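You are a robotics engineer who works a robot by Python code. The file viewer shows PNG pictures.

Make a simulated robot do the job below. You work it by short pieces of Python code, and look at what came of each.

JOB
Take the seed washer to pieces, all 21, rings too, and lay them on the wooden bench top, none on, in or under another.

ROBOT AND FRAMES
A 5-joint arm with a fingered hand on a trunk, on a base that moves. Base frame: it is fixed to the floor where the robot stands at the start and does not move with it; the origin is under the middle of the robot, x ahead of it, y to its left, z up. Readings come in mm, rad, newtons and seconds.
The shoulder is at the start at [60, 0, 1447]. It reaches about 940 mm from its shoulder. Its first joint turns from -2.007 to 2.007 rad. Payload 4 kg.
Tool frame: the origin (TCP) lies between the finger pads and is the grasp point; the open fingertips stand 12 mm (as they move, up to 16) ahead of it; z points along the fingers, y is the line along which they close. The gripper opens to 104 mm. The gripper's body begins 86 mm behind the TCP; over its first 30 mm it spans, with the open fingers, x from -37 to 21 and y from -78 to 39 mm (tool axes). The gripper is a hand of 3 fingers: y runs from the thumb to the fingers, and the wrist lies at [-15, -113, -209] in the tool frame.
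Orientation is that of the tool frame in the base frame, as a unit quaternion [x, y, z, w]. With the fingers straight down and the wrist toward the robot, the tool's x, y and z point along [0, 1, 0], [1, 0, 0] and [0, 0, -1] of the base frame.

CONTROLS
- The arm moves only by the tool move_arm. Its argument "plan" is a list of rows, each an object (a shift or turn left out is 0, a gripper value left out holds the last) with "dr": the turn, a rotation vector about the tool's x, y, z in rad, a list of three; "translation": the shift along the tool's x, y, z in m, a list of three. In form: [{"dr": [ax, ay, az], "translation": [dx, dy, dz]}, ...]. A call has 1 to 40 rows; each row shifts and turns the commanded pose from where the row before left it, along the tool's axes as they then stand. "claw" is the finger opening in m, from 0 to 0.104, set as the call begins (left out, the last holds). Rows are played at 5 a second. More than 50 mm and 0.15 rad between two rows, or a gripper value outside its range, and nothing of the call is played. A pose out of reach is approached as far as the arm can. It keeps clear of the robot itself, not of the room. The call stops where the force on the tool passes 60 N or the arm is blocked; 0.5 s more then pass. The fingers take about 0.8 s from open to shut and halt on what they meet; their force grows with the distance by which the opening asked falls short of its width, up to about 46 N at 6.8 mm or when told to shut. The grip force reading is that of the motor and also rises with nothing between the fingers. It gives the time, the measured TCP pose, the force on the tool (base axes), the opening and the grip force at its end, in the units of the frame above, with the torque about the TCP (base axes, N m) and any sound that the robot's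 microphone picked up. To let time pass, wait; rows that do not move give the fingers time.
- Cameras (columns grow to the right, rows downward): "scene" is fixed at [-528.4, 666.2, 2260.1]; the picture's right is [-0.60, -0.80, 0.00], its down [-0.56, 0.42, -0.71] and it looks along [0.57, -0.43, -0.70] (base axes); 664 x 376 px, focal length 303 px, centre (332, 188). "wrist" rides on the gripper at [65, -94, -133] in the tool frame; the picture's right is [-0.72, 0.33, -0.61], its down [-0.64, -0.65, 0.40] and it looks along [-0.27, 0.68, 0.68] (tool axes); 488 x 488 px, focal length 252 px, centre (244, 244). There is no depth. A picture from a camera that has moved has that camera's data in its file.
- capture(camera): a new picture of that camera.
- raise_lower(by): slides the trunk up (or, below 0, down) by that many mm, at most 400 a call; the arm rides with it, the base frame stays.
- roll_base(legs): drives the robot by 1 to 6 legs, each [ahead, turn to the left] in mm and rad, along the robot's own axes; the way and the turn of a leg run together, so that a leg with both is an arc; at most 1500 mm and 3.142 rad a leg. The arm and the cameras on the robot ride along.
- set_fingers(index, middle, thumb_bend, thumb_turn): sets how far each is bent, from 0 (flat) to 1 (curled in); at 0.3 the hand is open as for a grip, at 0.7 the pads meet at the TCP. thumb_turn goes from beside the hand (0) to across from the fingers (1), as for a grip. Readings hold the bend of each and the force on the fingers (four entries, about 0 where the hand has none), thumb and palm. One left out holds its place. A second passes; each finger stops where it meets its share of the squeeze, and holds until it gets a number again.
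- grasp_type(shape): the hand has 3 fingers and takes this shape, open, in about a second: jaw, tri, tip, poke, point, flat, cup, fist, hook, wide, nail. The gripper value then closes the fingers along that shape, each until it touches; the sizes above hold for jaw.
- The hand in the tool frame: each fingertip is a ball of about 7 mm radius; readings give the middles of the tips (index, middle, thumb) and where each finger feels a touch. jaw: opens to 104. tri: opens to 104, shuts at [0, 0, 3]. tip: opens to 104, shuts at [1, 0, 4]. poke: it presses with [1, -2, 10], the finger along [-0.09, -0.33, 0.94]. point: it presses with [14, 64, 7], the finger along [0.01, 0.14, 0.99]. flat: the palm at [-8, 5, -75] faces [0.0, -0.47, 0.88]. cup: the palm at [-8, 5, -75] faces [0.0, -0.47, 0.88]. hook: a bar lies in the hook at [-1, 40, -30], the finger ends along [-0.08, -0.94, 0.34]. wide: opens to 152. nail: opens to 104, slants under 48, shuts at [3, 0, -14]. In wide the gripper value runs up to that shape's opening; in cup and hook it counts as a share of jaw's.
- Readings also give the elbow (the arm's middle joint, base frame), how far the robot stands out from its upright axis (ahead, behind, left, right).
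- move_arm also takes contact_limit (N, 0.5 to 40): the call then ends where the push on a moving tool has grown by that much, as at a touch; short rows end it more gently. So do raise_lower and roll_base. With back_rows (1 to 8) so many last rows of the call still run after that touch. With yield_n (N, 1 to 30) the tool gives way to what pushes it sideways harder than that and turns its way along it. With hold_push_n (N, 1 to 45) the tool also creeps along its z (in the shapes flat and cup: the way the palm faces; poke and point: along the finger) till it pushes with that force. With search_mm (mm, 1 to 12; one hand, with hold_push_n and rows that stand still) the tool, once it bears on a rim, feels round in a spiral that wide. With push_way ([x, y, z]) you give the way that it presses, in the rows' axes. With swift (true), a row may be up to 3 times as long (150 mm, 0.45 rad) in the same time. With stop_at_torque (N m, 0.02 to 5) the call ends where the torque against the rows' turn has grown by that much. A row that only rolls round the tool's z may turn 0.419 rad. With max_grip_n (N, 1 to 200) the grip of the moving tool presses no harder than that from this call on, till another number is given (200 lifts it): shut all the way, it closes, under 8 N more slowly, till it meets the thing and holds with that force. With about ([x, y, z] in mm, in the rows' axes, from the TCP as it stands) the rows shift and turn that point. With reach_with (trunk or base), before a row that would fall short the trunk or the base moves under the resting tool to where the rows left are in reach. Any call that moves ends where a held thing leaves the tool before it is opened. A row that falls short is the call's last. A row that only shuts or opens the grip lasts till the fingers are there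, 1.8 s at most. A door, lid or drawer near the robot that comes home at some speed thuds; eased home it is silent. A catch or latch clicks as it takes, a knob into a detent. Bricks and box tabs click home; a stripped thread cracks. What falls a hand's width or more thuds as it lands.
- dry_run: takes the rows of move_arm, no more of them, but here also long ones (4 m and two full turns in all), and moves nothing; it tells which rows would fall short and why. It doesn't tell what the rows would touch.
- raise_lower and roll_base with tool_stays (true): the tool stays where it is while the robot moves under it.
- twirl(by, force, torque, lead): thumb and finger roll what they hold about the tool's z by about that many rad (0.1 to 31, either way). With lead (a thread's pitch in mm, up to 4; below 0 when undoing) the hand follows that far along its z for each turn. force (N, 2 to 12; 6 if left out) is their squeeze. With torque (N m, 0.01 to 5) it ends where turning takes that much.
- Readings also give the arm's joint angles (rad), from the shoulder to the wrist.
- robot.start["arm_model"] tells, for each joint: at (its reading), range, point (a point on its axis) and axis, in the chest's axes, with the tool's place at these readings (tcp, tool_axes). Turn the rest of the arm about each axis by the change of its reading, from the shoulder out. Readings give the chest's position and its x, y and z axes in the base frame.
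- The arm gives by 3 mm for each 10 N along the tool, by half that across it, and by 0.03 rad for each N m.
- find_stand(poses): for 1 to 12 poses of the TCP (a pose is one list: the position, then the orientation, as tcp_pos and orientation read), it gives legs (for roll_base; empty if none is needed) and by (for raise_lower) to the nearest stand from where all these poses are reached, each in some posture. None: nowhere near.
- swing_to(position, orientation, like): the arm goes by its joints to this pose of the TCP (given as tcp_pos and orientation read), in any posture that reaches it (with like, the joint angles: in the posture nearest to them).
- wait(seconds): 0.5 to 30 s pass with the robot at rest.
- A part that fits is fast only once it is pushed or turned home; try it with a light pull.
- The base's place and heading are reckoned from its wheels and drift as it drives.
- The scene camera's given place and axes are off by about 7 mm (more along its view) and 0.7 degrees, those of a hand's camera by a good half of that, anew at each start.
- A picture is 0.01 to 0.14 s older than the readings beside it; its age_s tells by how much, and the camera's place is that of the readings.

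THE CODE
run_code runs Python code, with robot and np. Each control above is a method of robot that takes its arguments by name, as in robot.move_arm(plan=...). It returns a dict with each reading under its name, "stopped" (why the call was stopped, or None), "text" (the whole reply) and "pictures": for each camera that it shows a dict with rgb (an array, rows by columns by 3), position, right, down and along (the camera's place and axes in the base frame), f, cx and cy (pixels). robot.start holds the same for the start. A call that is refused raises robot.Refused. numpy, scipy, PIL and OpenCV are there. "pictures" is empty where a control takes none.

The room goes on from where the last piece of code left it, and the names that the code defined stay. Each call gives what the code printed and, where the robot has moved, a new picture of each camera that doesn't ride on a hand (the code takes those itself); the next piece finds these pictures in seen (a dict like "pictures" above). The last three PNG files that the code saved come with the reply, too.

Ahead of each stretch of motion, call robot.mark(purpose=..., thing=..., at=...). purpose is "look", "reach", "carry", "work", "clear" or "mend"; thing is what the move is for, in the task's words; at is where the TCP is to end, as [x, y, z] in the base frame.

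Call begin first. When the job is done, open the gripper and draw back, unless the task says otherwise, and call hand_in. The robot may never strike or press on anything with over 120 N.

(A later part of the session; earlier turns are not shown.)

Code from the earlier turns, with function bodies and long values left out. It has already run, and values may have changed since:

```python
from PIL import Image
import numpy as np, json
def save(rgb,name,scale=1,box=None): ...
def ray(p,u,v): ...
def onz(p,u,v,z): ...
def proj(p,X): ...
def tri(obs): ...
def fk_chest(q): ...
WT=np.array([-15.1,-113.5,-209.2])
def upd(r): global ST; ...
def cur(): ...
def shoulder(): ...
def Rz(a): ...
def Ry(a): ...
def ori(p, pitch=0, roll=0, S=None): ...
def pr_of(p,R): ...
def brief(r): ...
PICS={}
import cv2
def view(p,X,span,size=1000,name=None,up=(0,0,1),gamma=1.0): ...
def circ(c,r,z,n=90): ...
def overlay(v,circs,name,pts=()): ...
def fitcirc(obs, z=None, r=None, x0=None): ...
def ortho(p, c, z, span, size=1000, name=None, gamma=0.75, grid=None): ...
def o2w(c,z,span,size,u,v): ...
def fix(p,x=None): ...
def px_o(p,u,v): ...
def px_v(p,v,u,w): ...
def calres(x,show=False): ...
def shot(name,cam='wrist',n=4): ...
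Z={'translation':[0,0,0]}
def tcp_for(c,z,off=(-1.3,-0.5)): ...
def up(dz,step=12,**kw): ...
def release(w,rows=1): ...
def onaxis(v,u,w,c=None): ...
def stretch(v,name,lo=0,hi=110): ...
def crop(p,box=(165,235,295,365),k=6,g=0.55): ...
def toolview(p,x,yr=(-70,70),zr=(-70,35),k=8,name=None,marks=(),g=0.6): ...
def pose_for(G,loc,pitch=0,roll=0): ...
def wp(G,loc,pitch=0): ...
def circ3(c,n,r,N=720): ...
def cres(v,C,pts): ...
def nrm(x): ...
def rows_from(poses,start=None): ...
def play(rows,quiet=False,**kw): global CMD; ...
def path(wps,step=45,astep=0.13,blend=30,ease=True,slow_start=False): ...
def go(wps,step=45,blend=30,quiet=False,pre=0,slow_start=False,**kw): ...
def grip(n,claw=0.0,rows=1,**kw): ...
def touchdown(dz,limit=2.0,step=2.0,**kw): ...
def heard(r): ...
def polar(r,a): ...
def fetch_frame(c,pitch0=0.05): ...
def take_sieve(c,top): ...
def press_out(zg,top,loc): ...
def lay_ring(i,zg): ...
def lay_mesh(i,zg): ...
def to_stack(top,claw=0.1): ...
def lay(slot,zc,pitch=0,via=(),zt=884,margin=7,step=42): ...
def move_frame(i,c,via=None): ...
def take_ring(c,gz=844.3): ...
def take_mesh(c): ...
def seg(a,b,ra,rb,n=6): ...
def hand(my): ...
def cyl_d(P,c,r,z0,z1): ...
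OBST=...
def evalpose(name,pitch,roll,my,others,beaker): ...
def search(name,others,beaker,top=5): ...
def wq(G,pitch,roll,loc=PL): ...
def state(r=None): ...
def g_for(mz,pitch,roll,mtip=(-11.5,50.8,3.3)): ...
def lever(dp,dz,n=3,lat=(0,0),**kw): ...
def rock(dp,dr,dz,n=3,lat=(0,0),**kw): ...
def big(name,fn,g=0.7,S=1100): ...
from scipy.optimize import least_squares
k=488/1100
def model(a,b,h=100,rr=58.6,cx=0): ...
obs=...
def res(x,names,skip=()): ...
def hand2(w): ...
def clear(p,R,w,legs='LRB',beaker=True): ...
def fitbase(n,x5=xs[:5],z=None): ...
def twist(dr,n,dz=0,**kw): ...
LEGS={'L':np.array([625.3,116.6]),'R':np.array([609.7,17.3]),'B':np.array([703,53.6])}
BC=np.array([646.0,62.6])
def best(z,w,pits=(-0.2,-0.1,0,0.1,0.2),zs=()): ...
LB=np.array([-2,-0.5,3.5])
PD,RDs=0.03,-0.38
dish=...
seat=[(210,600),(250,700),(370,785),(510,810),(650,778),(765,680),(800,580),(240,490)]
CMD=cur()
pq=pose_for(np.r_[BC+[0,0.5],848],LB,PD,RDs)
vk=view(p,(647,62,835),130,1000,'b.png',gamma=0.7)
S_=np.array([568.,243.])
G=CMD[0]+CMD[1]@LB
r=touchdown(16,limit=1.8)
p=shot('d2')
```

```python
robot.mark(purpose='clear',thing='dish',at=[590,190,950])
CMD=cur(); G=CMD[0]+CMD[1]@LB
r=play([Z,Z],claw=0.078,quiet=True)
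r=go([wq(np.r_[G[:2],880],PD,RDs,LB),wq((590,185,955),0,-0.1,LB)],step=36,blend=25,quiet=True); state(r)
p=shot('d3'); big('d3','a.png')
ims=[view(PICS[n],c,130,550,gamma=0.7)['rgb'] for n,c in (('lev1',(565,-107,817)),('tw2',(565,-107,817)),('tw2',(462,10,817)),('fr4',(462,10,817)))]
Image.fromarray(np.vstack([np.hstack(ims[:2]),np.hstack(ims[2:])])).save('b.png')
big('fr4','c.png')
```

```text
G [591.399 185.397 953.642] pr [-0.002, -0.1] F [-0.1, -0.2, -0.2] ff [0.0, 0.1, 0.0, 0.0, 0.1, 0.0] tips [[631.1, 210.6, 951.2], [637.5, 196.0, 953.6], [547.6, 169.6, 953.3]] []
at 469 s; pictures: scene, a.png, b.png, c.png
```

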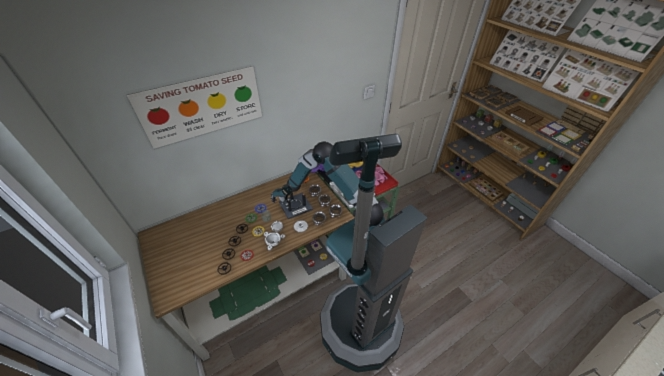

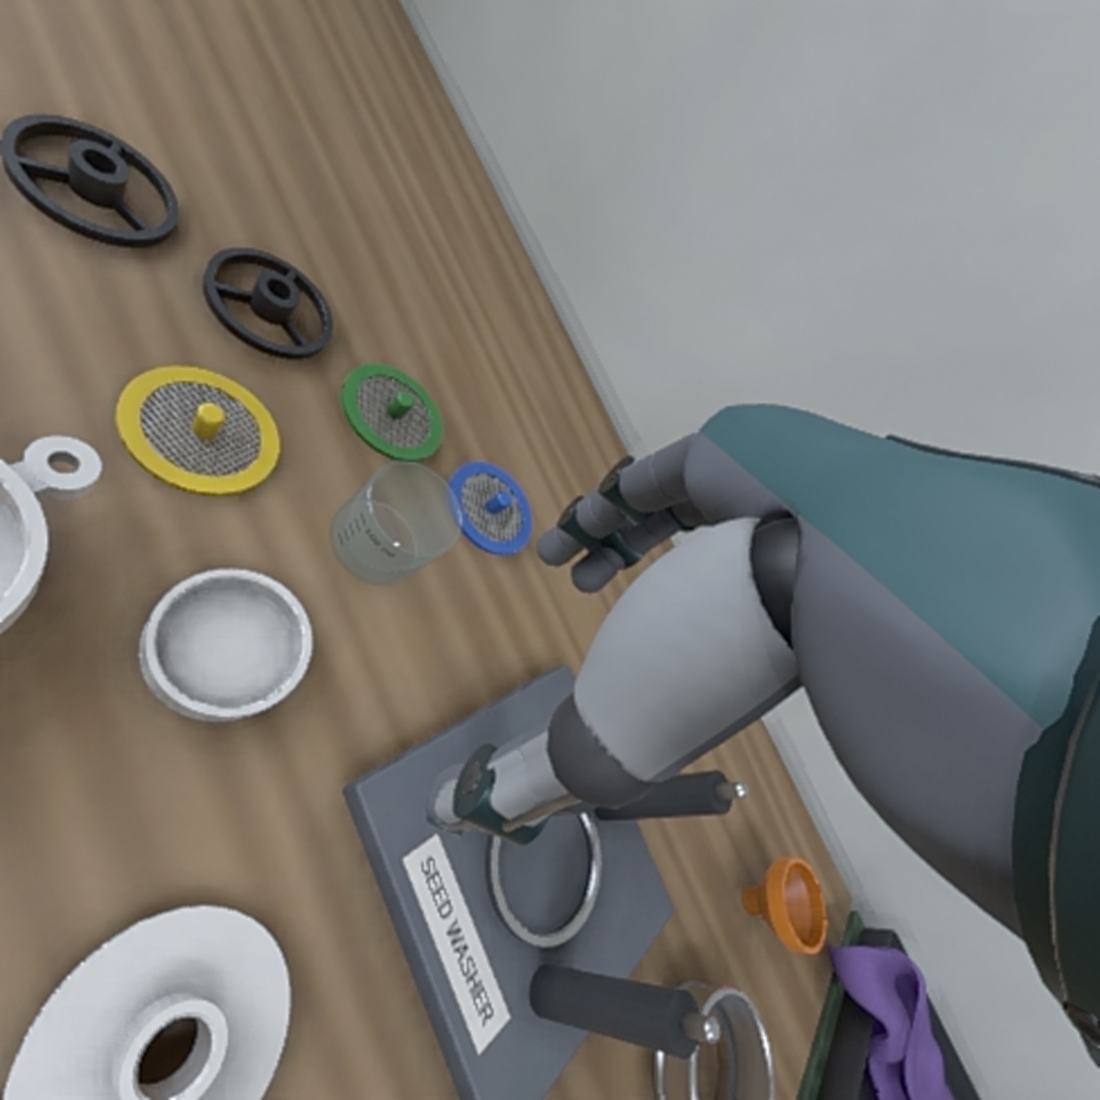

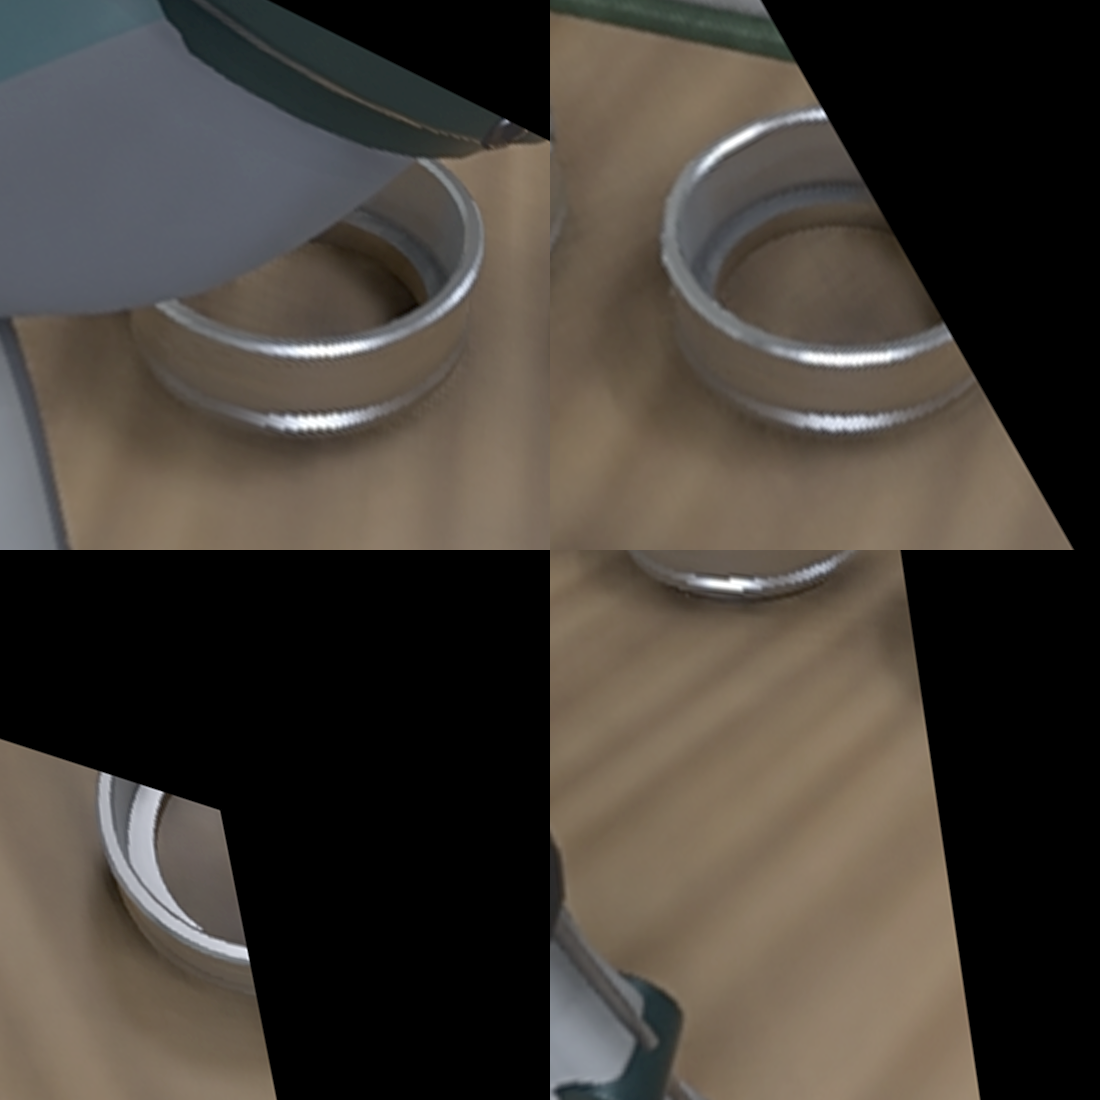

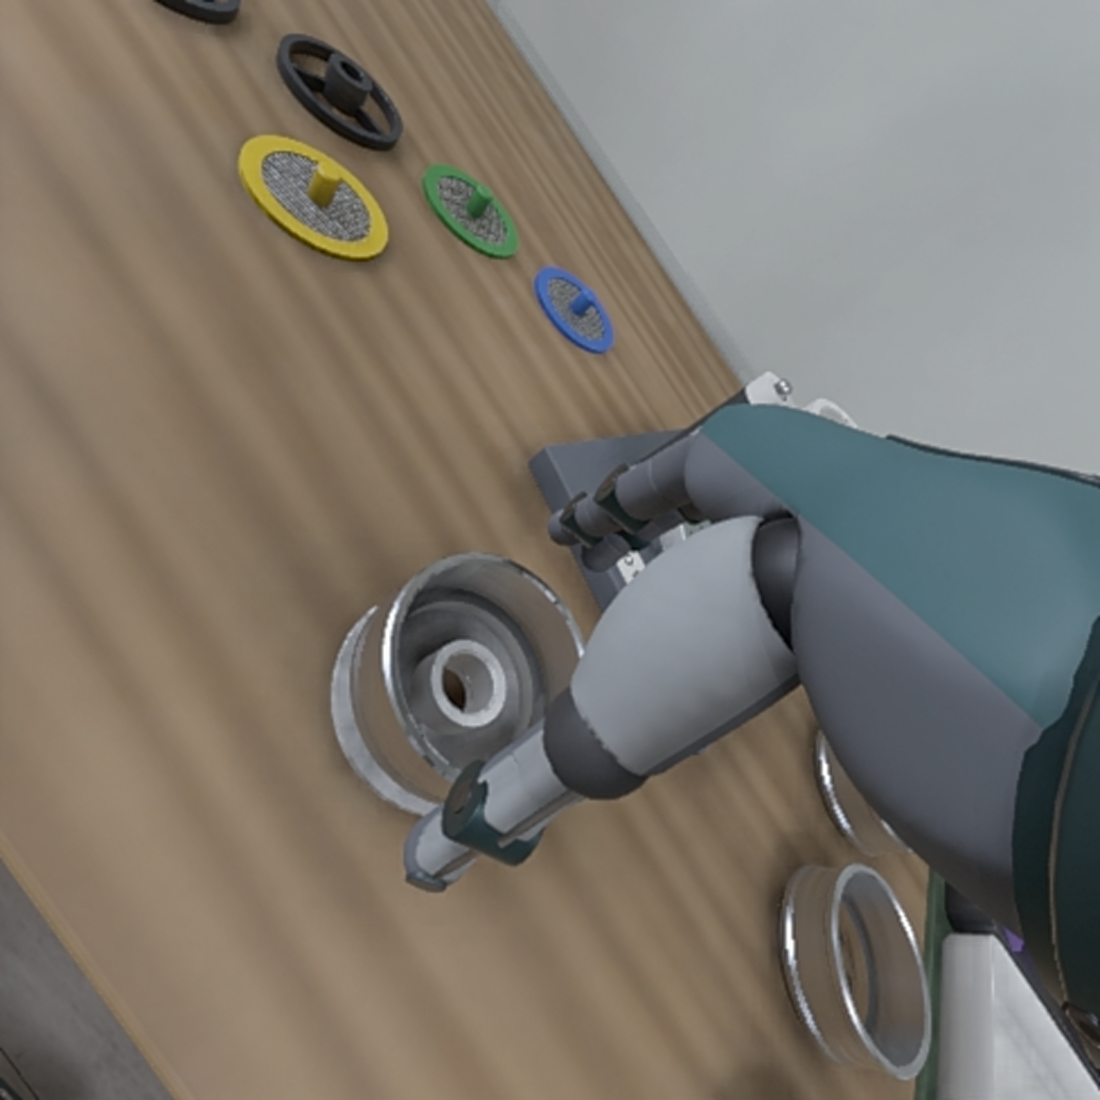

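```python
robot.mark(purpose='reach',thing='left leg',at=[625,116,897])
r=upd(robot.grasp_type(shape='tip')); CMD=cur()
LT=np.array([0.7,0,3.5]); cL=LEGS['L']
r=go([wq(np.r_[cL,945],0,0,LT),wq(np.r_[cL,893],0,0,LT)],step=25,blend=20,claw=0.04,max_grip_n=200,quiet=True); state(r)
p=shot('t2'); big('t2','a.png')
print(r['fingertips'], cur()[0]+cur()[1]@LT)
```

```text
G [624.405 112.743 893.604] pr [-0.002, -0.001] F [-0.2, 0.3, -0.3] ff [0.0, 0.1, 0.0, 0.0, 0.0, 0.1] tips [[651.2, 120.7, 892.3], [622.4, 105.6, 944.6], [597.8, 110.4, 894.2]] []
[[0.8, 27.3, 4.8], [-9.0, -3.8, -47.5], [0.0, -27.1, 2.9]] [624.373 115.784 893.599]
at 471 s; pictures: scene, a.png
```

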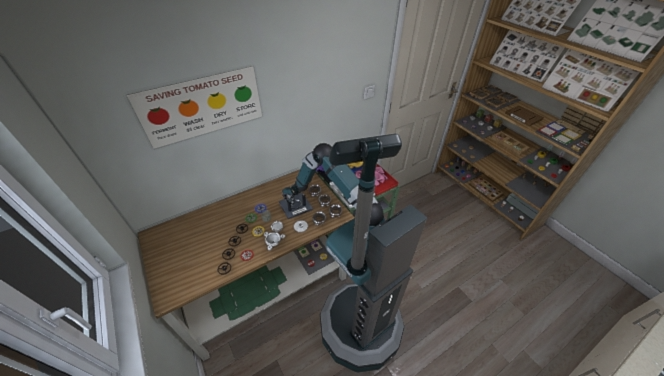

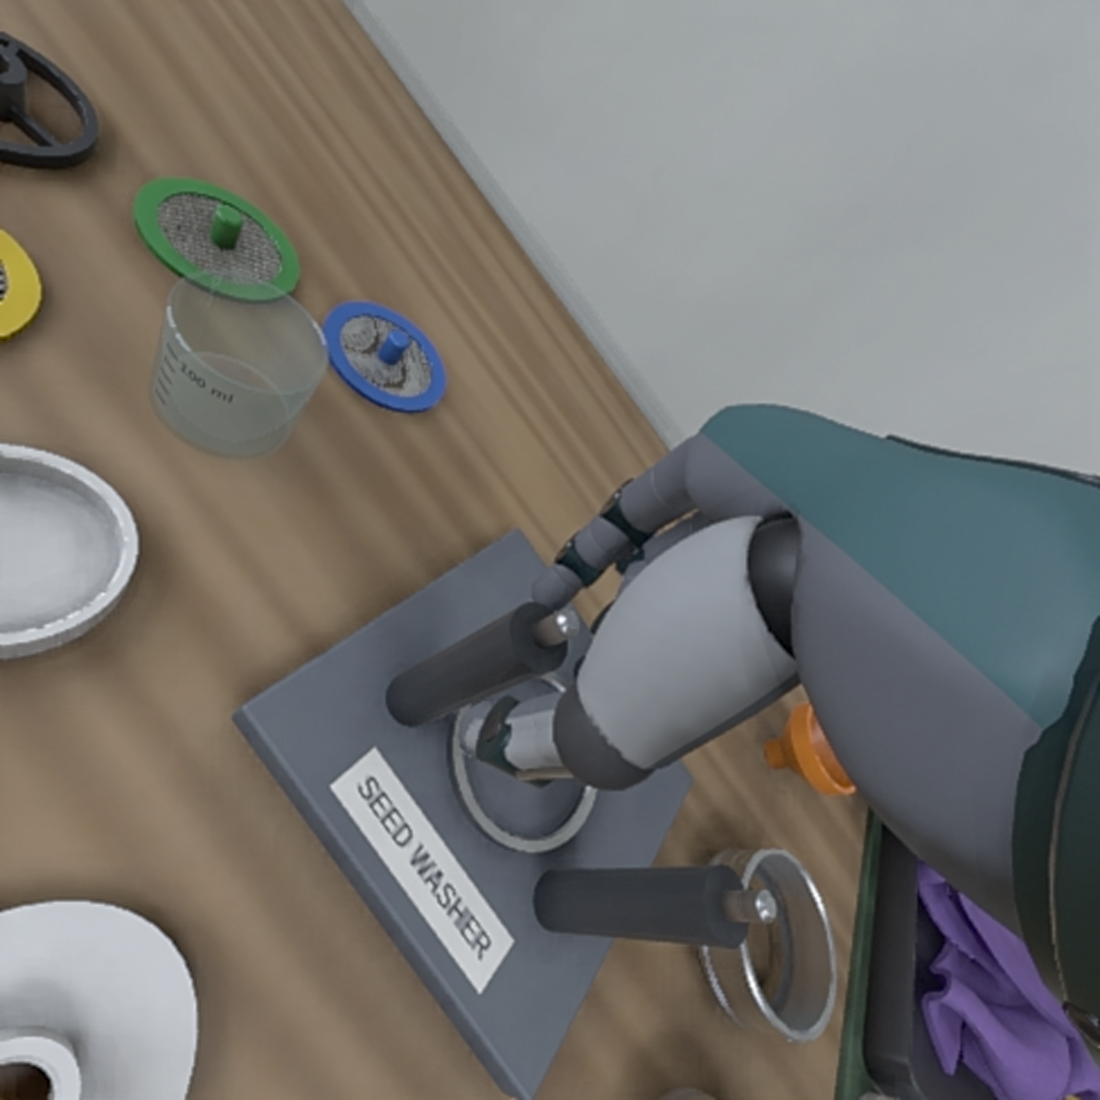

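```python
print(onz(PICS['t2'],568*k,623*k,919.5),onz(PICS['t2'],411*k,701*k,821))
robot.mark(purpose='work',thing='left leg, turned to loosen it',at=[625,116,897])
r=upd(robot.twirl(by=-2.0,force=12,torque=0.4,lead=-1.25)); print(r['text']); CMD=cur()
p=shot('t3'); big('t3','a.png')
```

```text
[623.464 116.87  919.5  ] [623.807 116.227 821.   ]
time_s: 474.5
tcp_pos: [624.6, 115.1, 896.7]
orientation: [0.642, 0.766, 0.0, 0.0]
contact_force: [0.3, 0.6, -0.7]
mean force: [0.44, 0.06, -0.05]
ft_torque: [-0.04, 0.0, -0.02]
gripper_width: 19.6
grip_force: 11.8
shape: tip
bend: [0.64, 1.0, 0.63, 1.0]
finger forces: [9.8, 0.0, 0.1, 0.0, 9.5, 0.0]
fingertips: [[0.3, 14.1, 4.2], [-8.6, -2.9, -59.3], [-0.1, -16.0, 1.8]]
touch: [[0.1, 11.0, 3.8], -, [1.1, -9.8, 1.8]]
joint angles: [-0.175, 0.897, 0.0, 1.84, 0.0, -0.239, 0.002]
elbow: [344.7, 46.5, 1420.2]
trunk travel left (down, up): [-748.0, 242.0]
robot x, y, heading: [-3.3, -3.2, 0.001]
stands out: [670.0, 286.0, 326.0, 326.0]
chest position: [0.2, -0.0, 1234.6]
chest axes: [[1.0, 0.0, -0.0002], [0.0, 1.0, -0.0001], [0.0002, 0.0001, 1.0]]
fingers rolled: 0.0
strokes: 0
stopped: the wrist has no room to roll
at 475 s; pictures: scene, a.png
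```

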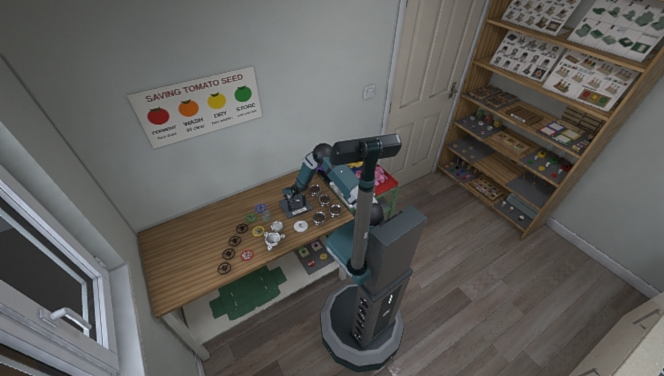

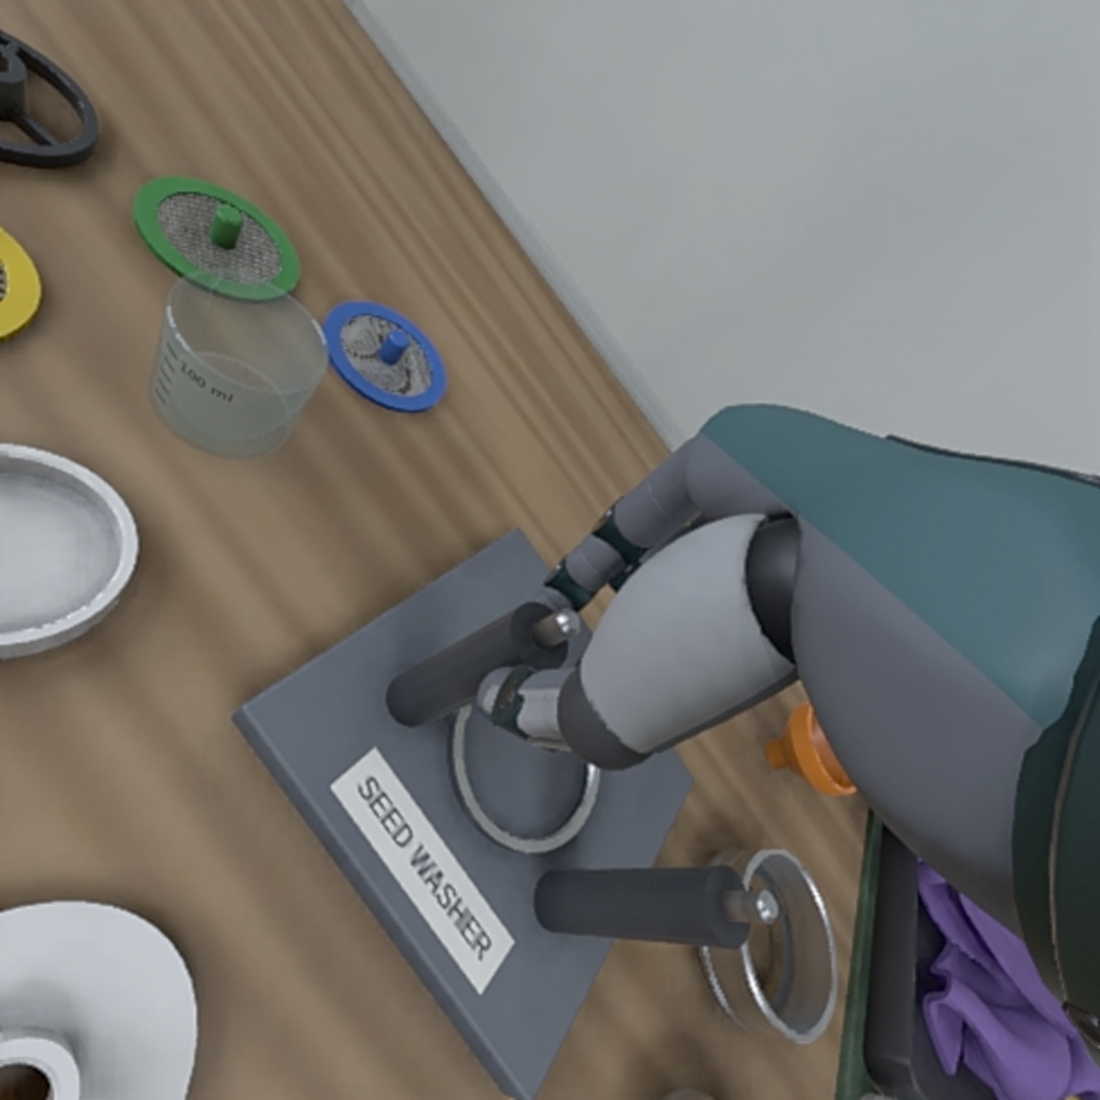

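```python
r=upd(robot.twirl(by=-3.0,force=12,lead=-1.25)); print(r['text']); CMD=cur()
p=shot('t4',n=6)
ims=[view(PICS[n],np.r_[624,116.5,870],130,550,gamma=0.5)['rgb'] for n in ('t2','t4')]
Image.fromarray(np.hstack(ims)).save('b.png')
```

```text
time_s: 477.1
tcp_pos: [624.6, 115.1, 896.7]
orientation: [0.642, 0.766, 0.0, 0.0]
contact_force: [0.0, 0.1, 0.2]
mean force: [0.29, -0.19, 0.11]
ft_torque: [-0.02, 0.0, 0.0]
gripper_width: 19.6
grip_force: 12.3
shape: tip
bend: [0.64, 1.0, 0.63, 1.0]
finger forces: [10.0, 0.1, 0.0, 0.0, 9.5, 0.0]
fingertips: [[0.3, 14.1, 4.2], [-8.6, -2.9, -59.3], [-0.1, -16.0, 1.8]]
touch: [[0.0, 10.9, 4.8], -, [1.3, -9.5, 1.9]]
joint angles: [-0.175, 0.897, 0.0, 1.84, 0.0, -0.239, 0.002]
elbow: [344.7, 46.5, 1420.2]
trunk travel left (down, up): [-748.0, 242.0]
robot x, y, heading: [-3.3, -3.2, 0.001]
stands out: [670.0, 286.0, 326.0, 326.0]
chest position: [0.2, -0.0, 1234.6]
chest axes: [[1.0, 0.0, -0.0002], [0.0, 1.0, -0.0001], [0.0002, 0.0001, 1.0]]
fingers rolled: 0.0
strokes: 0
stopped: the wrist has no room to roll
at 477 s; pictures: scene, b.png
```

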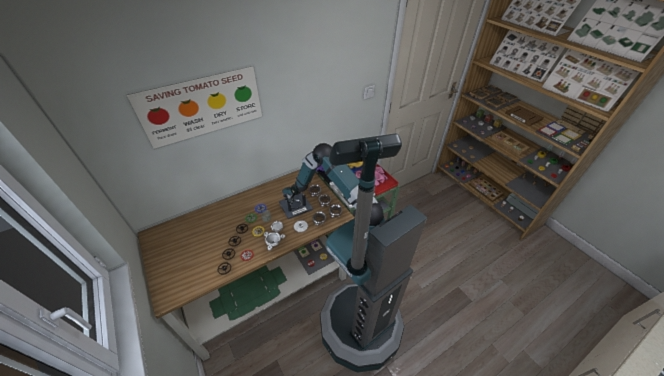

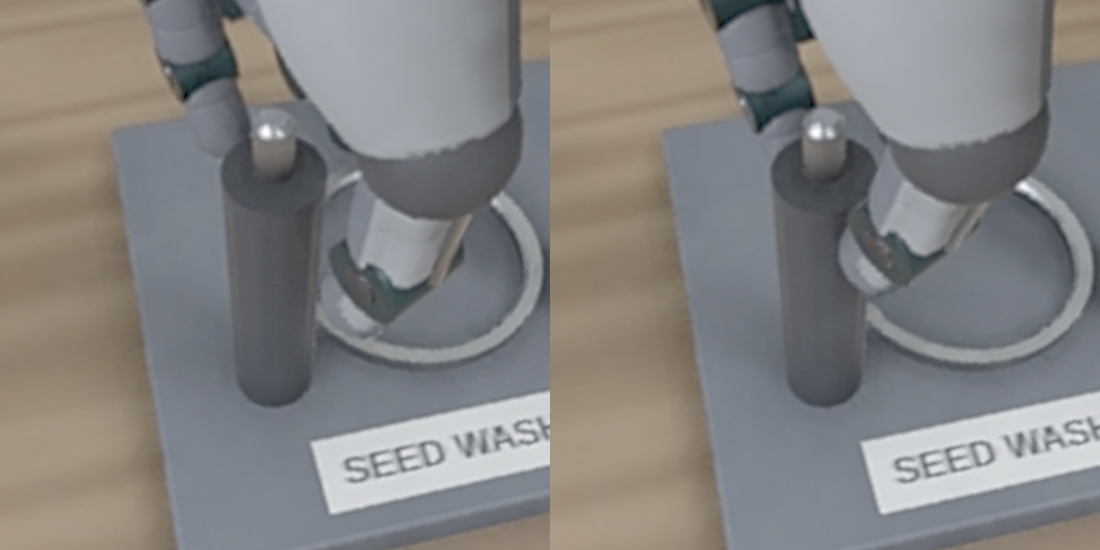

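```python
r=upd(robot.twirl(by=-2.0,force=12)); print(r['text']); CMD=cur()
p=shot('t5',n=6)
ims=[view(PICS[n],np.r_[624,116.5,870],130,550,gamma=0.5)['rgb'] for n in ('t4','t5')]
Image.fromarray(np.hstack(ims)).save('b.png')
```

```text
time_s: 482.1
tcp_pos: [624.4, 115.1, 897.2]
orientation: [0.642, 0.766, -0.001, 0.0]
contact_force: [-0.9, 0.0, 0.7]
ft_torque: [-0.01, 0.03, 0.01]
gripper_width: 24.0
grip_force: 0.1
shape: tip
bend: [0.61, 0.96, 0.64, 1.0]
finger forces: [0.1, 0.0, 0.0, 0.0, 0.1, 0.1]
fingertips: [[7.8, 18.0, 4.0], [-7.9, -3.1, -51.6], [-5.5, -17.6, 3.4]]
joint angles: [-0.175, 0.895, 0.0, 1.84, 0.0, -0.237, 0.002]
elbow: [344.4, 48.8, 1419.0]
trunk travel left (down, up): [-748.0, 242.0]
robot x, y, heading: [-3.4, -3.2, 0.001]
stands out: [670.0, 286.0, 326.0, 326.0]
chest position: [-0.0, -0.1, 1234.6]
chest axes: [[1.0, 0.0002, -0.0001], [-0.0002, 1.0, 0.0], [0.0001, 0.0, 1.0]]
fingers rolled: -2.147
strokes: 2
at 482 s; pictures: scene, b.png
```

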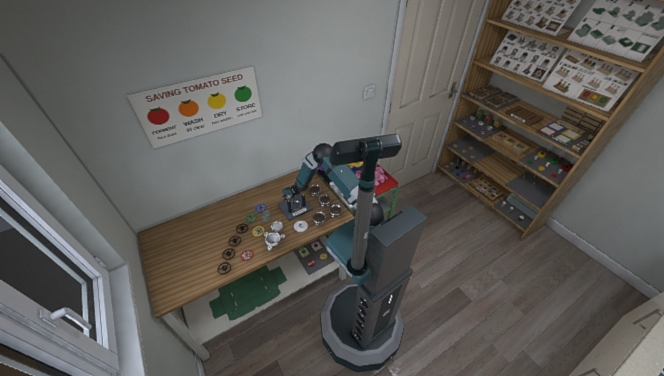

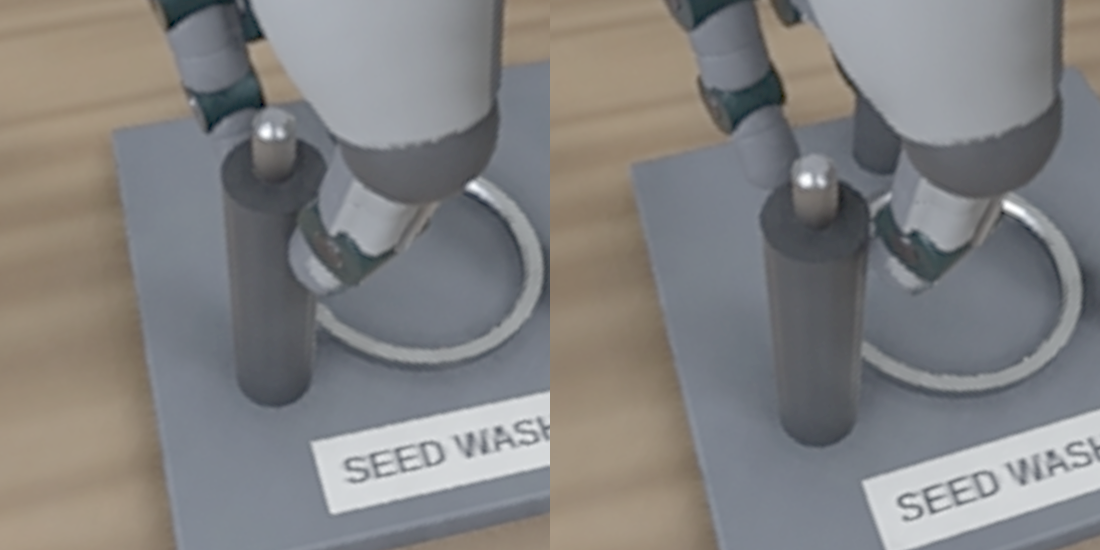

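```python
big('t5','a.png')
```

```text
at 482 s; pictures: a.png
```

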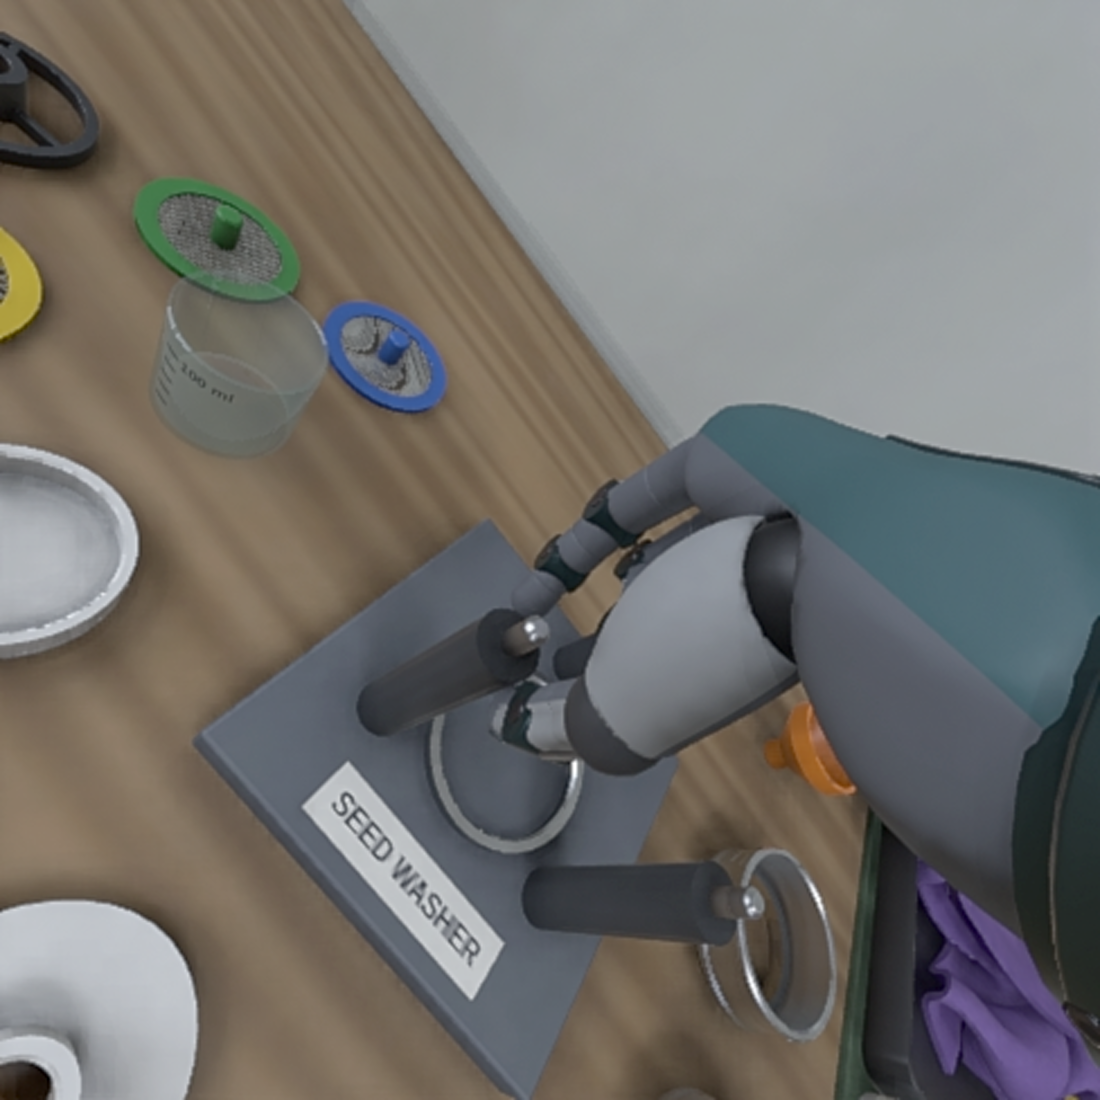

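```python
ps=shot('s10','scene',16)
im=ps['rgb']
c=im[0:235,440:664]
Image.fromarray(cv2.resize((255*(c/255.)**0.75).astype(np.uint8),None,fx=5,fy=5,interpolation=cv2.INTER_LANCZOS4)).save('a.png')
c=im[0:110,490:664]
Image.fromarray(cv2.resize((255*(c/255.)**0.9).astype(np.uint8),None,fx=8,fy=8,interpolation=cv2.INTER_LANCZOS4)).save('b.png')
ims=[view(PICS[n],(660,85,880),330,550,gamma=0.7)['rgb'] for n in ('a','b','c','d')]
Image.fromarray(np.vstack([np.hstack(ims[:2]),np.hstack(ims[2:])])).save('c.png')
```

```text
at 482 s; pictures: a.png, b.png, c.png
```

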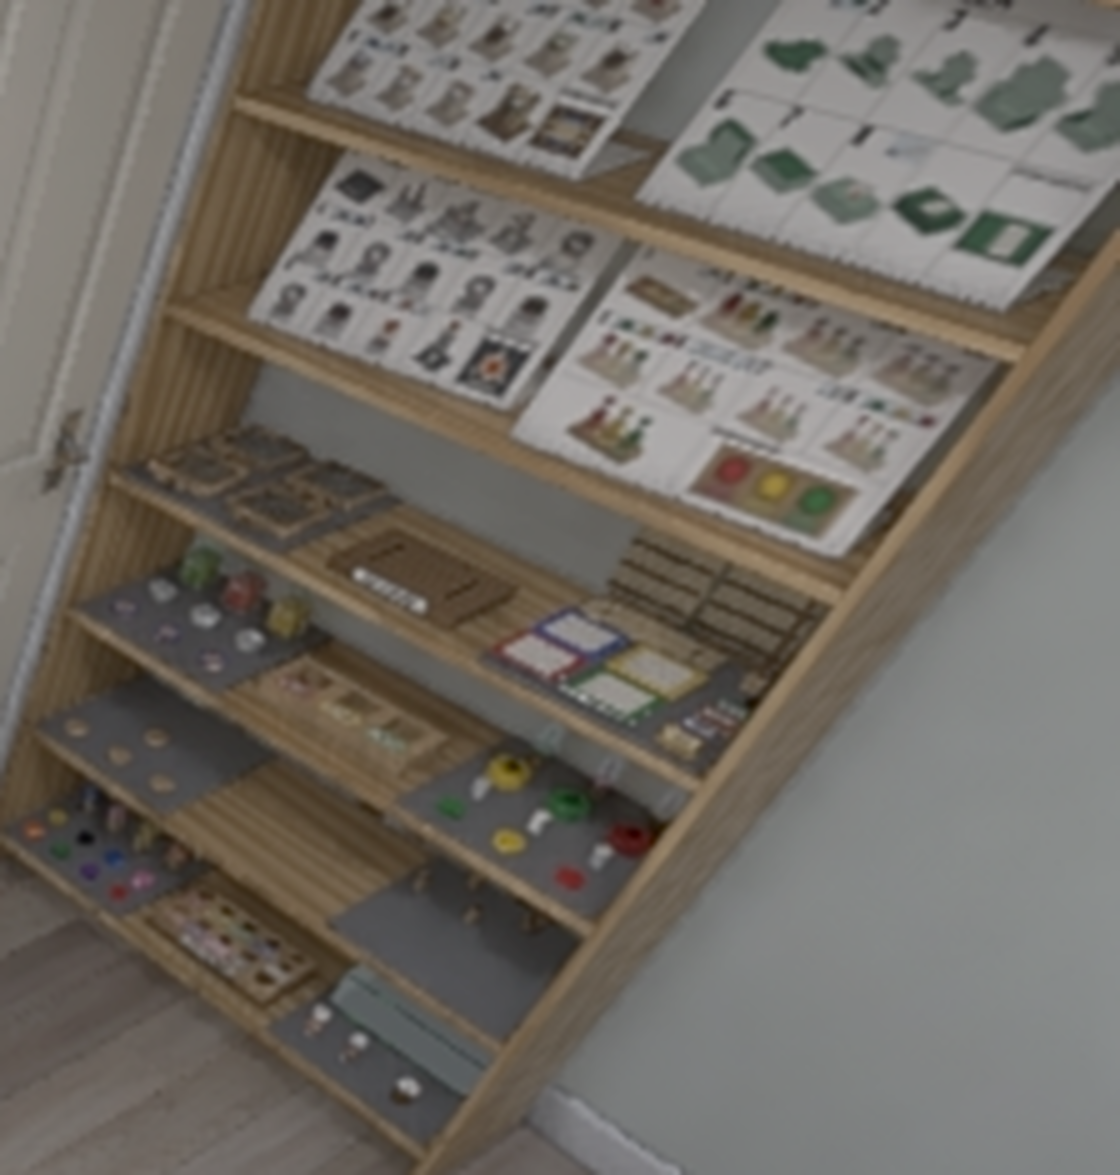

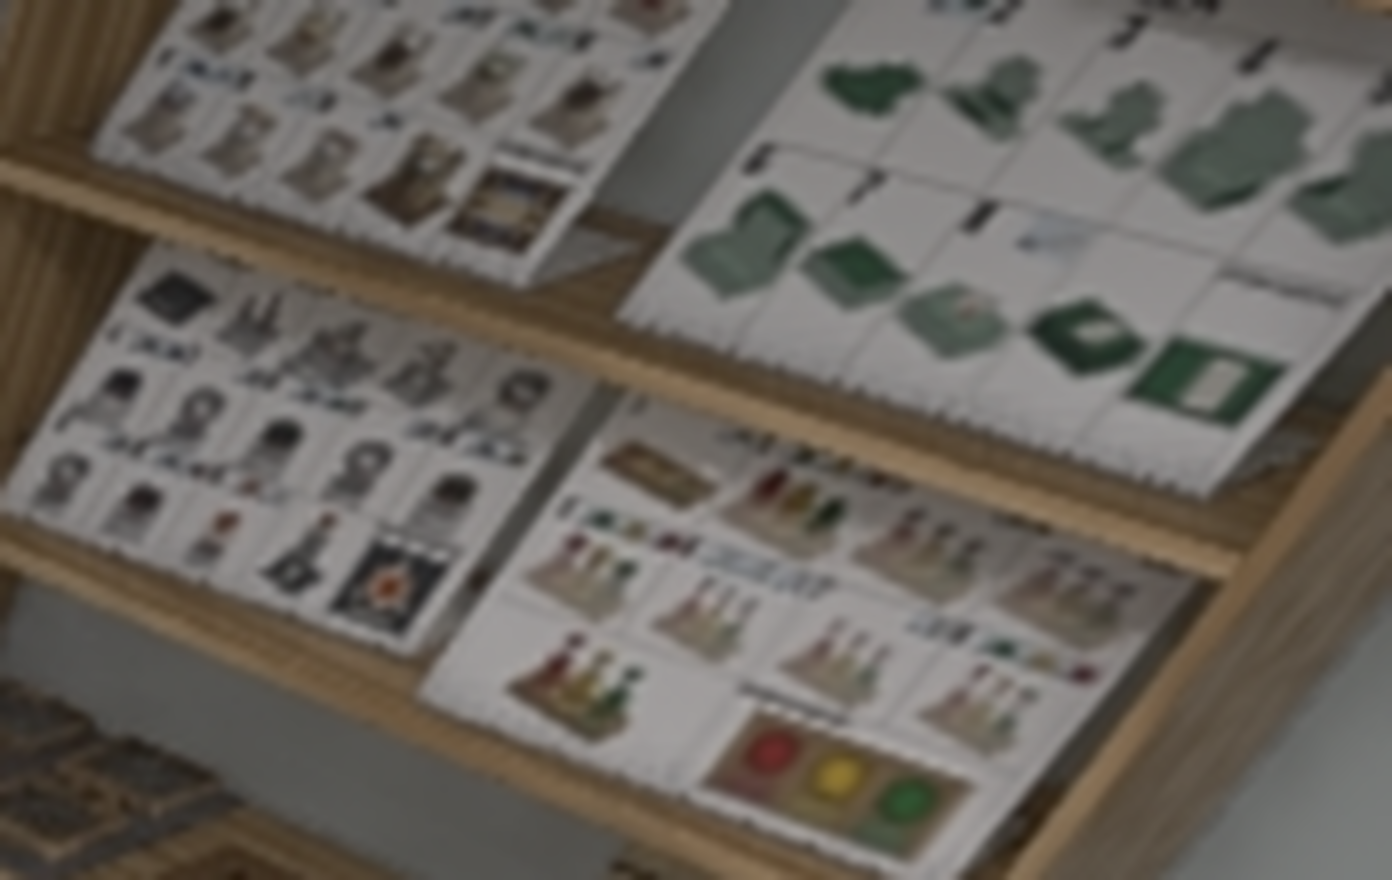

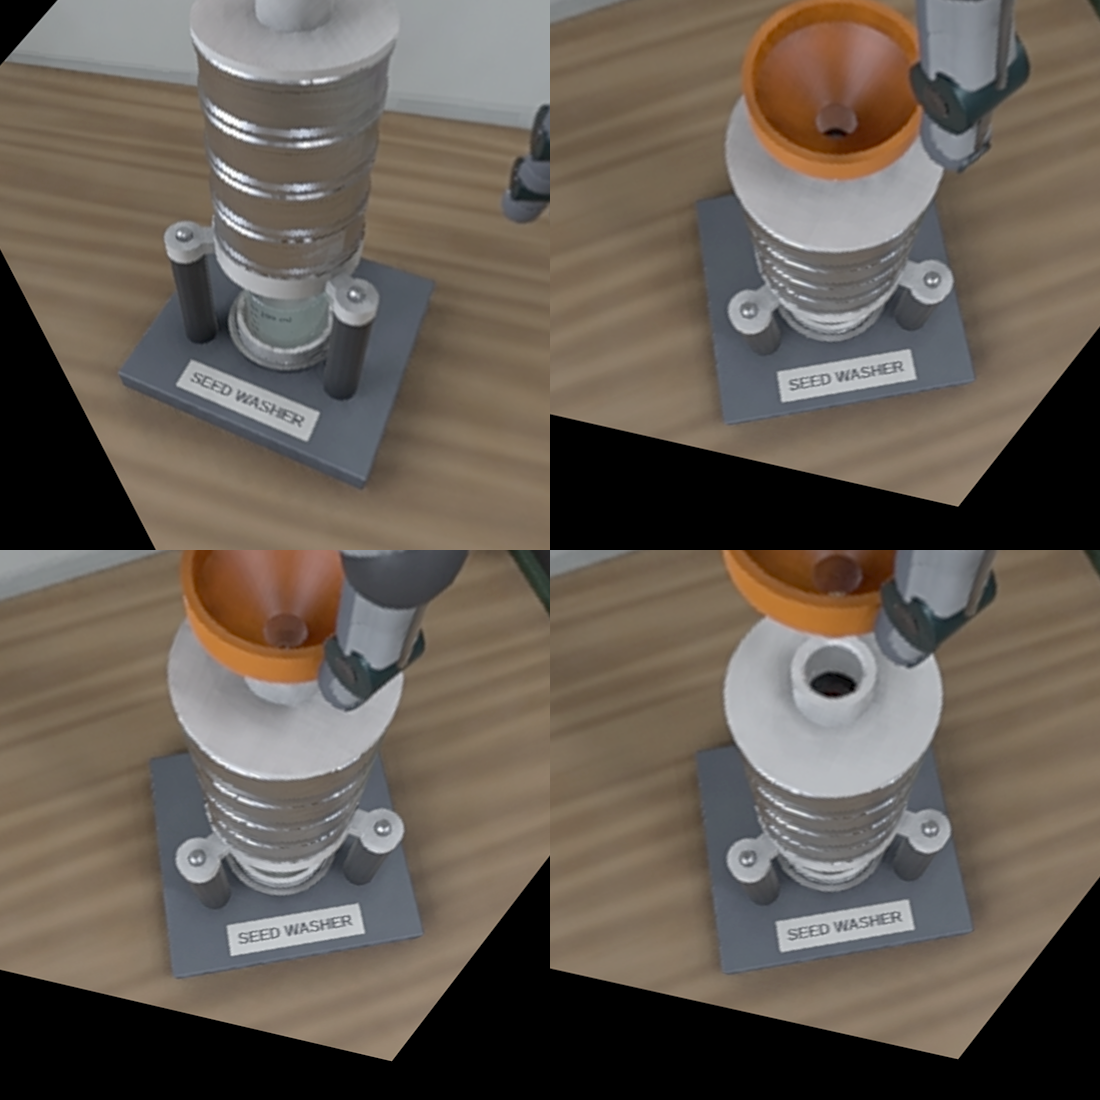

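```python
q=PICS['t5']; pT,RT=cur()
def tool_on_x(u,v,x):
    o,d=ray(q,u*k,v*k); o=RT.T@(o-pT); d=RT.T@d
    return np.round(o+d*(x-o[0])/d[0],1)
for nm,pts in (('teal top',[(730,405),(800,413),(890,440),(1000,462),(1095,485)]),('split',[(700,432),(795,515),(920,620),(1040,715)]),('grey low',[(690,505),(795,660),(830,735),(880,795),(1020,930)]),('collar',[(1095,625),(1040,715),(1012,850),(1030,980),(1095,1060)])):
    for x in (10,20): print(nm,x,[tool_on_x(u,v,x)[1:].tolist() for u,v in pts])
obs['t5']=dict(FL=(198,736),BL=(488,519),pL=(534,628),pR=(753,902))
xb=fitbase('t5')
print('feet',onz(q,383*k,708*k,821),onz(q,545*k,900*k,821),onz(q,566*k,662*k,821))
```

```text
teal top 10 [[50.0, -76.4], [20.3, -98.0], [-7.4, -114.3], [-24.8, -126.1], [-35.2, -132.7]]
teal top 20 [[21.5, -87.7], [-2.5, -105.1], [-24.8, -118.2], [-38.9, -127.8], [-47.3, -133.0]]
split 10 [[45.6, -66.9], [-15.1, -98.0], [-46.2, -114.3], [-60.6, -122.3]]
split 20 [[17.9, -80.0], [-31.0, -105.1], [-56.2, -118.2], [-67.8, -124.7]]
grey low 10 [[8.6, -70.7], [-46.6, -99.0], [-58.7, -103.6], [-66.2, -108.4], [-77.3, -117.4]]
grey low 20 [[-12.0, -83.0], [-56.5, -105.9], [-66.2, -109.6], [-72.3, -113.5], [-81.3, -120.7]]
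collar 10 [[-52.7, -128.0], [-60.6, -122.3], [-71.7, -118.0], [-80.3, -117.3], [-84.1, -119.8]]
collar 20 [[-61.5, -129.3], [-67.8, -124.7], [-76.8, -121.2], [-83.7, -120.7], [-86.8, -122.6]]
[635.242  72.108 824.282  -0.075] [ 0.3 -0.5 -1.7  0.2  0.8 -0.1 -0.1  0.4]
FL [564.673 160.311 824.282]
FR [552.227  -4.498 824.282]
BL [718.257 148.713 824.282]
BR [705.811 -16.096 824.282]
pL [612.765 123.891 919.886]
pR [605.243  24.287 919.886]
pB [695.267  67.575 919.886]
feet [613.593 122.67  821.   ] [606.079  21.487 821.   ] [697.385  68.843 821.   ]
at 482 s; pictures: none, as the robot has not moved
```

```python
LEGS={'L':np.array([613.5,122.9]),'R':np.array([605.9,22.2]),'B':np.array([697.2,68.3])}; BC=np.mean(list(LEGS.values()),0); BA=-0.075
OBST+= [(np.array([668.,263.]),29,800,852),(np.array([568.,243.]),34,800,816)]
LG=np.array([-2.5,-0.5,2.0])
def solveA(inc,tg='B',fu='R',xe=-37):
    def f(x):
        pt,rl,zg,yc=x; p,R=pose_for(np.r_[LEGS[tg],zg],LG,pt,rl)
        C=p+R@np.array([xe,yc,-89.8+(yc-5)*0.534])
        u=(LEGS[tg]-LEGS[fu]); u=u/np.linalg.norm(u)
        return np.r_[C-np.r_[LEGS[fu]+2.5*u,919.5],(np.degrees(np.arcsin(R[2,1]))-inc)]
    s=least_squares(f,[0.4,1.05,865,-25]); pt,rl,zg,yc=s.x; p,R=pose_for(np.r_[LEGS[tg],zg],LG,pt,rl)
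    print('inc',inc,s.x,'iota',round(np.degrees(np.arcsin(-R[2,2])),1),'res',np.abs(s.fun).max().round(2),'wrist',p+R@WT,clear(p,R,22,beaker=False))
    return s.x
for inc in (-15,-10,-5,0,5,10,15): solveA(inc)
```

```text
inc -15 [ -0.058   0.992 809.027 -65.456] iota 57.9 res 0.0 wrist [ 576.019   24.696 1011.381] {'L': 46.8, 'R': -8.5, 'B': -0.5, 'ob': 58.9, 'fl': -29.3}
inc -10 [ -0.049   0.764 799.121 -73.662] iota 64.8 res 0.0 wrist [ 581.015   27.511 1004.962] {'L': 26.4, 'R': -6.5, 'B': 3.8, 'ob': 68.4, 'fl': -37.1}
inc -5 [ -0.027   0.516 791.554 -79.981] iota 72.6 res 0.0 wrist [582.942  32.075 999.319] {'L': 3.9, 'R': -6.4, 'B': -7.4, 'ob': 82.8, 'fl': -42.4}
inc 0 [  0.023   0.305 790.84  -80.58 ] iota 79.3 res 0.0 wrist [577.024  36.614 995.991] {'L': -10.9, 'R': -6.4, 'B': -17.8, 'ob': 97.5, 'fl': -40.7}
inc 5 [  0.098   0.196 797.822 -74.744] iota 80.9 res 0.0 wrist [563.707  38.485 994.86 ] {'L': -8.4, 'R': -6.9, 'B': -22.9, 'ob': 99.4, 'fl': -32.8}
inc 10 [  0.181   0.145 807.203 -66.961] iota 78.3 res 0.0 wrist [548.452  38.658 993.022] {'L': 2.5, 'R': -8.3, 'B': -24.3, 'ob': 91.6, 'fl': -25.0}
inc 15 [  0.266   0.117 816.648 -59.206] iota 74.1 res 0.0 wrist [533.446  38.189 989.307] {'L': 12.9, 'R': -9.4, 'B': -19.7, 'ob': 85.3, 'fl': -17.0}
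at 482 s; pictures: none, as the robot has not moved
```

```python
def reqA(inc,zg,c,xe=-37,sg=1):
    def f(x):
        pt,rl,yc=x; p,R=pose_for(np.r_[c,zg],LG,pt,rl)
        C=p+R@np.array([xe,yc,-89.8+(yc-5)*0.534])
        return np.r_[C[2]-919.5,np.linalg.norm(C[:2]-c)-99,(np.degrees(np.arcsin(R[2,1]))-inc)]
    s=least_squares(f,[0.4,1.05*sg,-25]); pt,rl,yc=s.x; p,R=pose_for(np.r_[c,zg],LG,pt,rl); C=p+R@np.array([xe,yc,-89.8+(yc-5)*0.534])
    print('inc',inc,'zg',zg,np.round(s.x,2),'iota',round(np.degrees(np.arcsin(-R[2,2])),1),'bearing',round(np.degrees(np.arctan2(*(C[:2]-c)[::-1]))%360,1),'normal',R[:,0].round(2))
for inc in (-10,0,10,20):
    for zg in (845,865,885,895): reqA(inc,zg,LEGS['B'])
print()
for inc in (-10,0,10):
    for zg in (845,865,885): reqA(inc,zg,LEGS['B'],21,-1)
```

```text
inc -10 zg 845 [  0.11   1.06 -35.87] iota 51.5 bearing 214.3 normal [0.61 0.52 0.6 ]
inc -10 zg 865 [  0.19   1.18 -20.95] iota 44.9 bearing 217.7 normal [0.6  0.41 0.69]
inc -10 zg 885 [ 0.29  1.29 -7.96] iota 37.4 bearing 220.7 normal [0.55 0.31 0.78]
inc -10 zg 895 [ 0.35  1.34 -2.77] iota 33.1 bearing 221.6 normal [0.52 0.25 0.82]
inc 0 zg 845 [  0.2    0.85 -35.87] iota 55.7 bearing 215.2 normal [0.46 0.69 0.56]
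inc 0 zg 865 [  0.3    0.99 -20.95] iota 47.4 bearing 218.9 normal [0.47 0.57 0.68]
inc 0 zg 885 [ 0.4   1.12 -7.96] iota 38.5 bearing 222.3 normal [0.43 0.45 0.78]
inc 0 zg 895 [ 0.47  1.19 -2.77] iota 33.7 bearing 223.5 normal [0.39 0.39 0.83]
inc 10 zg 845 [  0.31   0.64 -35.87] iota 59.0 bearing 214.7 normal [0.3  0.82 0.49]
inc 10 zg 865 [  0.4    0.82 -20.95] iota 49.1 bearing 218.9 normal [0.33 0.7  0.63]
inc 10 zg 885 [ 0.52  0.97 -7.96] iota 38.9 bearing 222.7 normal [0.3  0.58 0.76]
inc 10 zg 895 [ 0.58  1.05 -2.77] iota 33.5 bearing 224.3 normal [0.27 0.51 0.82]
inc 20 zg 845 [  0.41   0.42 -35.87] iota 60.5 bearing 212.7 normal [0.14 0.92 0.36]
inc 20 zg 865 [  0.51   0.64 -20.95] iota 49.6 bearing 217.7 normal [0.2  0.81 0.55]
inc 20 zg 885 [ 0.63  0.83 -7.96] iota 38.4 bearing 222.2 normal [0.18 0.69 0.7 ]
inc 20 zg 895 [ 0.7   0.91 -2.77] iota 32.7 bearing 224.1 normal [0.15 0.62 0.77]

inc -10 zg 845 [  0.17  -1.15 -39.12] iota 46.4 bearing 161.8 normal [-0.68  0.31 -0.67]
inc -10 zg 865 [  0.27  -1.26 -24.96] iota 39.1 bearing 158.4 normal [-0.62  0.21 -0.76]
inc -10 zg 885 [  0.38  -1.37 -12.99] iota 30.9 bearing 155.6 normal [-0.53  0.12 -0.84]
inc 0 zg 845 [  0.26  -0.94 -39.12] iota 50.8 bearing 161.1 normal [-0.58  0.52 -0.63]
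inc 0 zg 865 [  0.36  -1.08 -24.96] iota 41.9 bearing 157.4 normal [-0.53  0.4  -0.74]
inc 0 zg 885 [  0.48  -1.21 -12.99] iota 32.4 bearing 154.3 normal [-0.45  0.29 -0.84]
inc 10 zg 845 [  0.35  -0.72 -39.12] iota 54.7 bearing 161.6 normal [-0.45  0.7  -0.55]
inc 10 zg 865 [  0.46  -0.9  -24.96] iota 44.2 bearing 157.6 normal [-0.44  0.57 -0.7 ]
inc 10 zg 885 [  0.58  -1.05 -12.99] iota 33.4 bearing 154.0 normal [-0.36  0.45 -0.82]
at 482 s; pictures: none, as the robot has not moved
```

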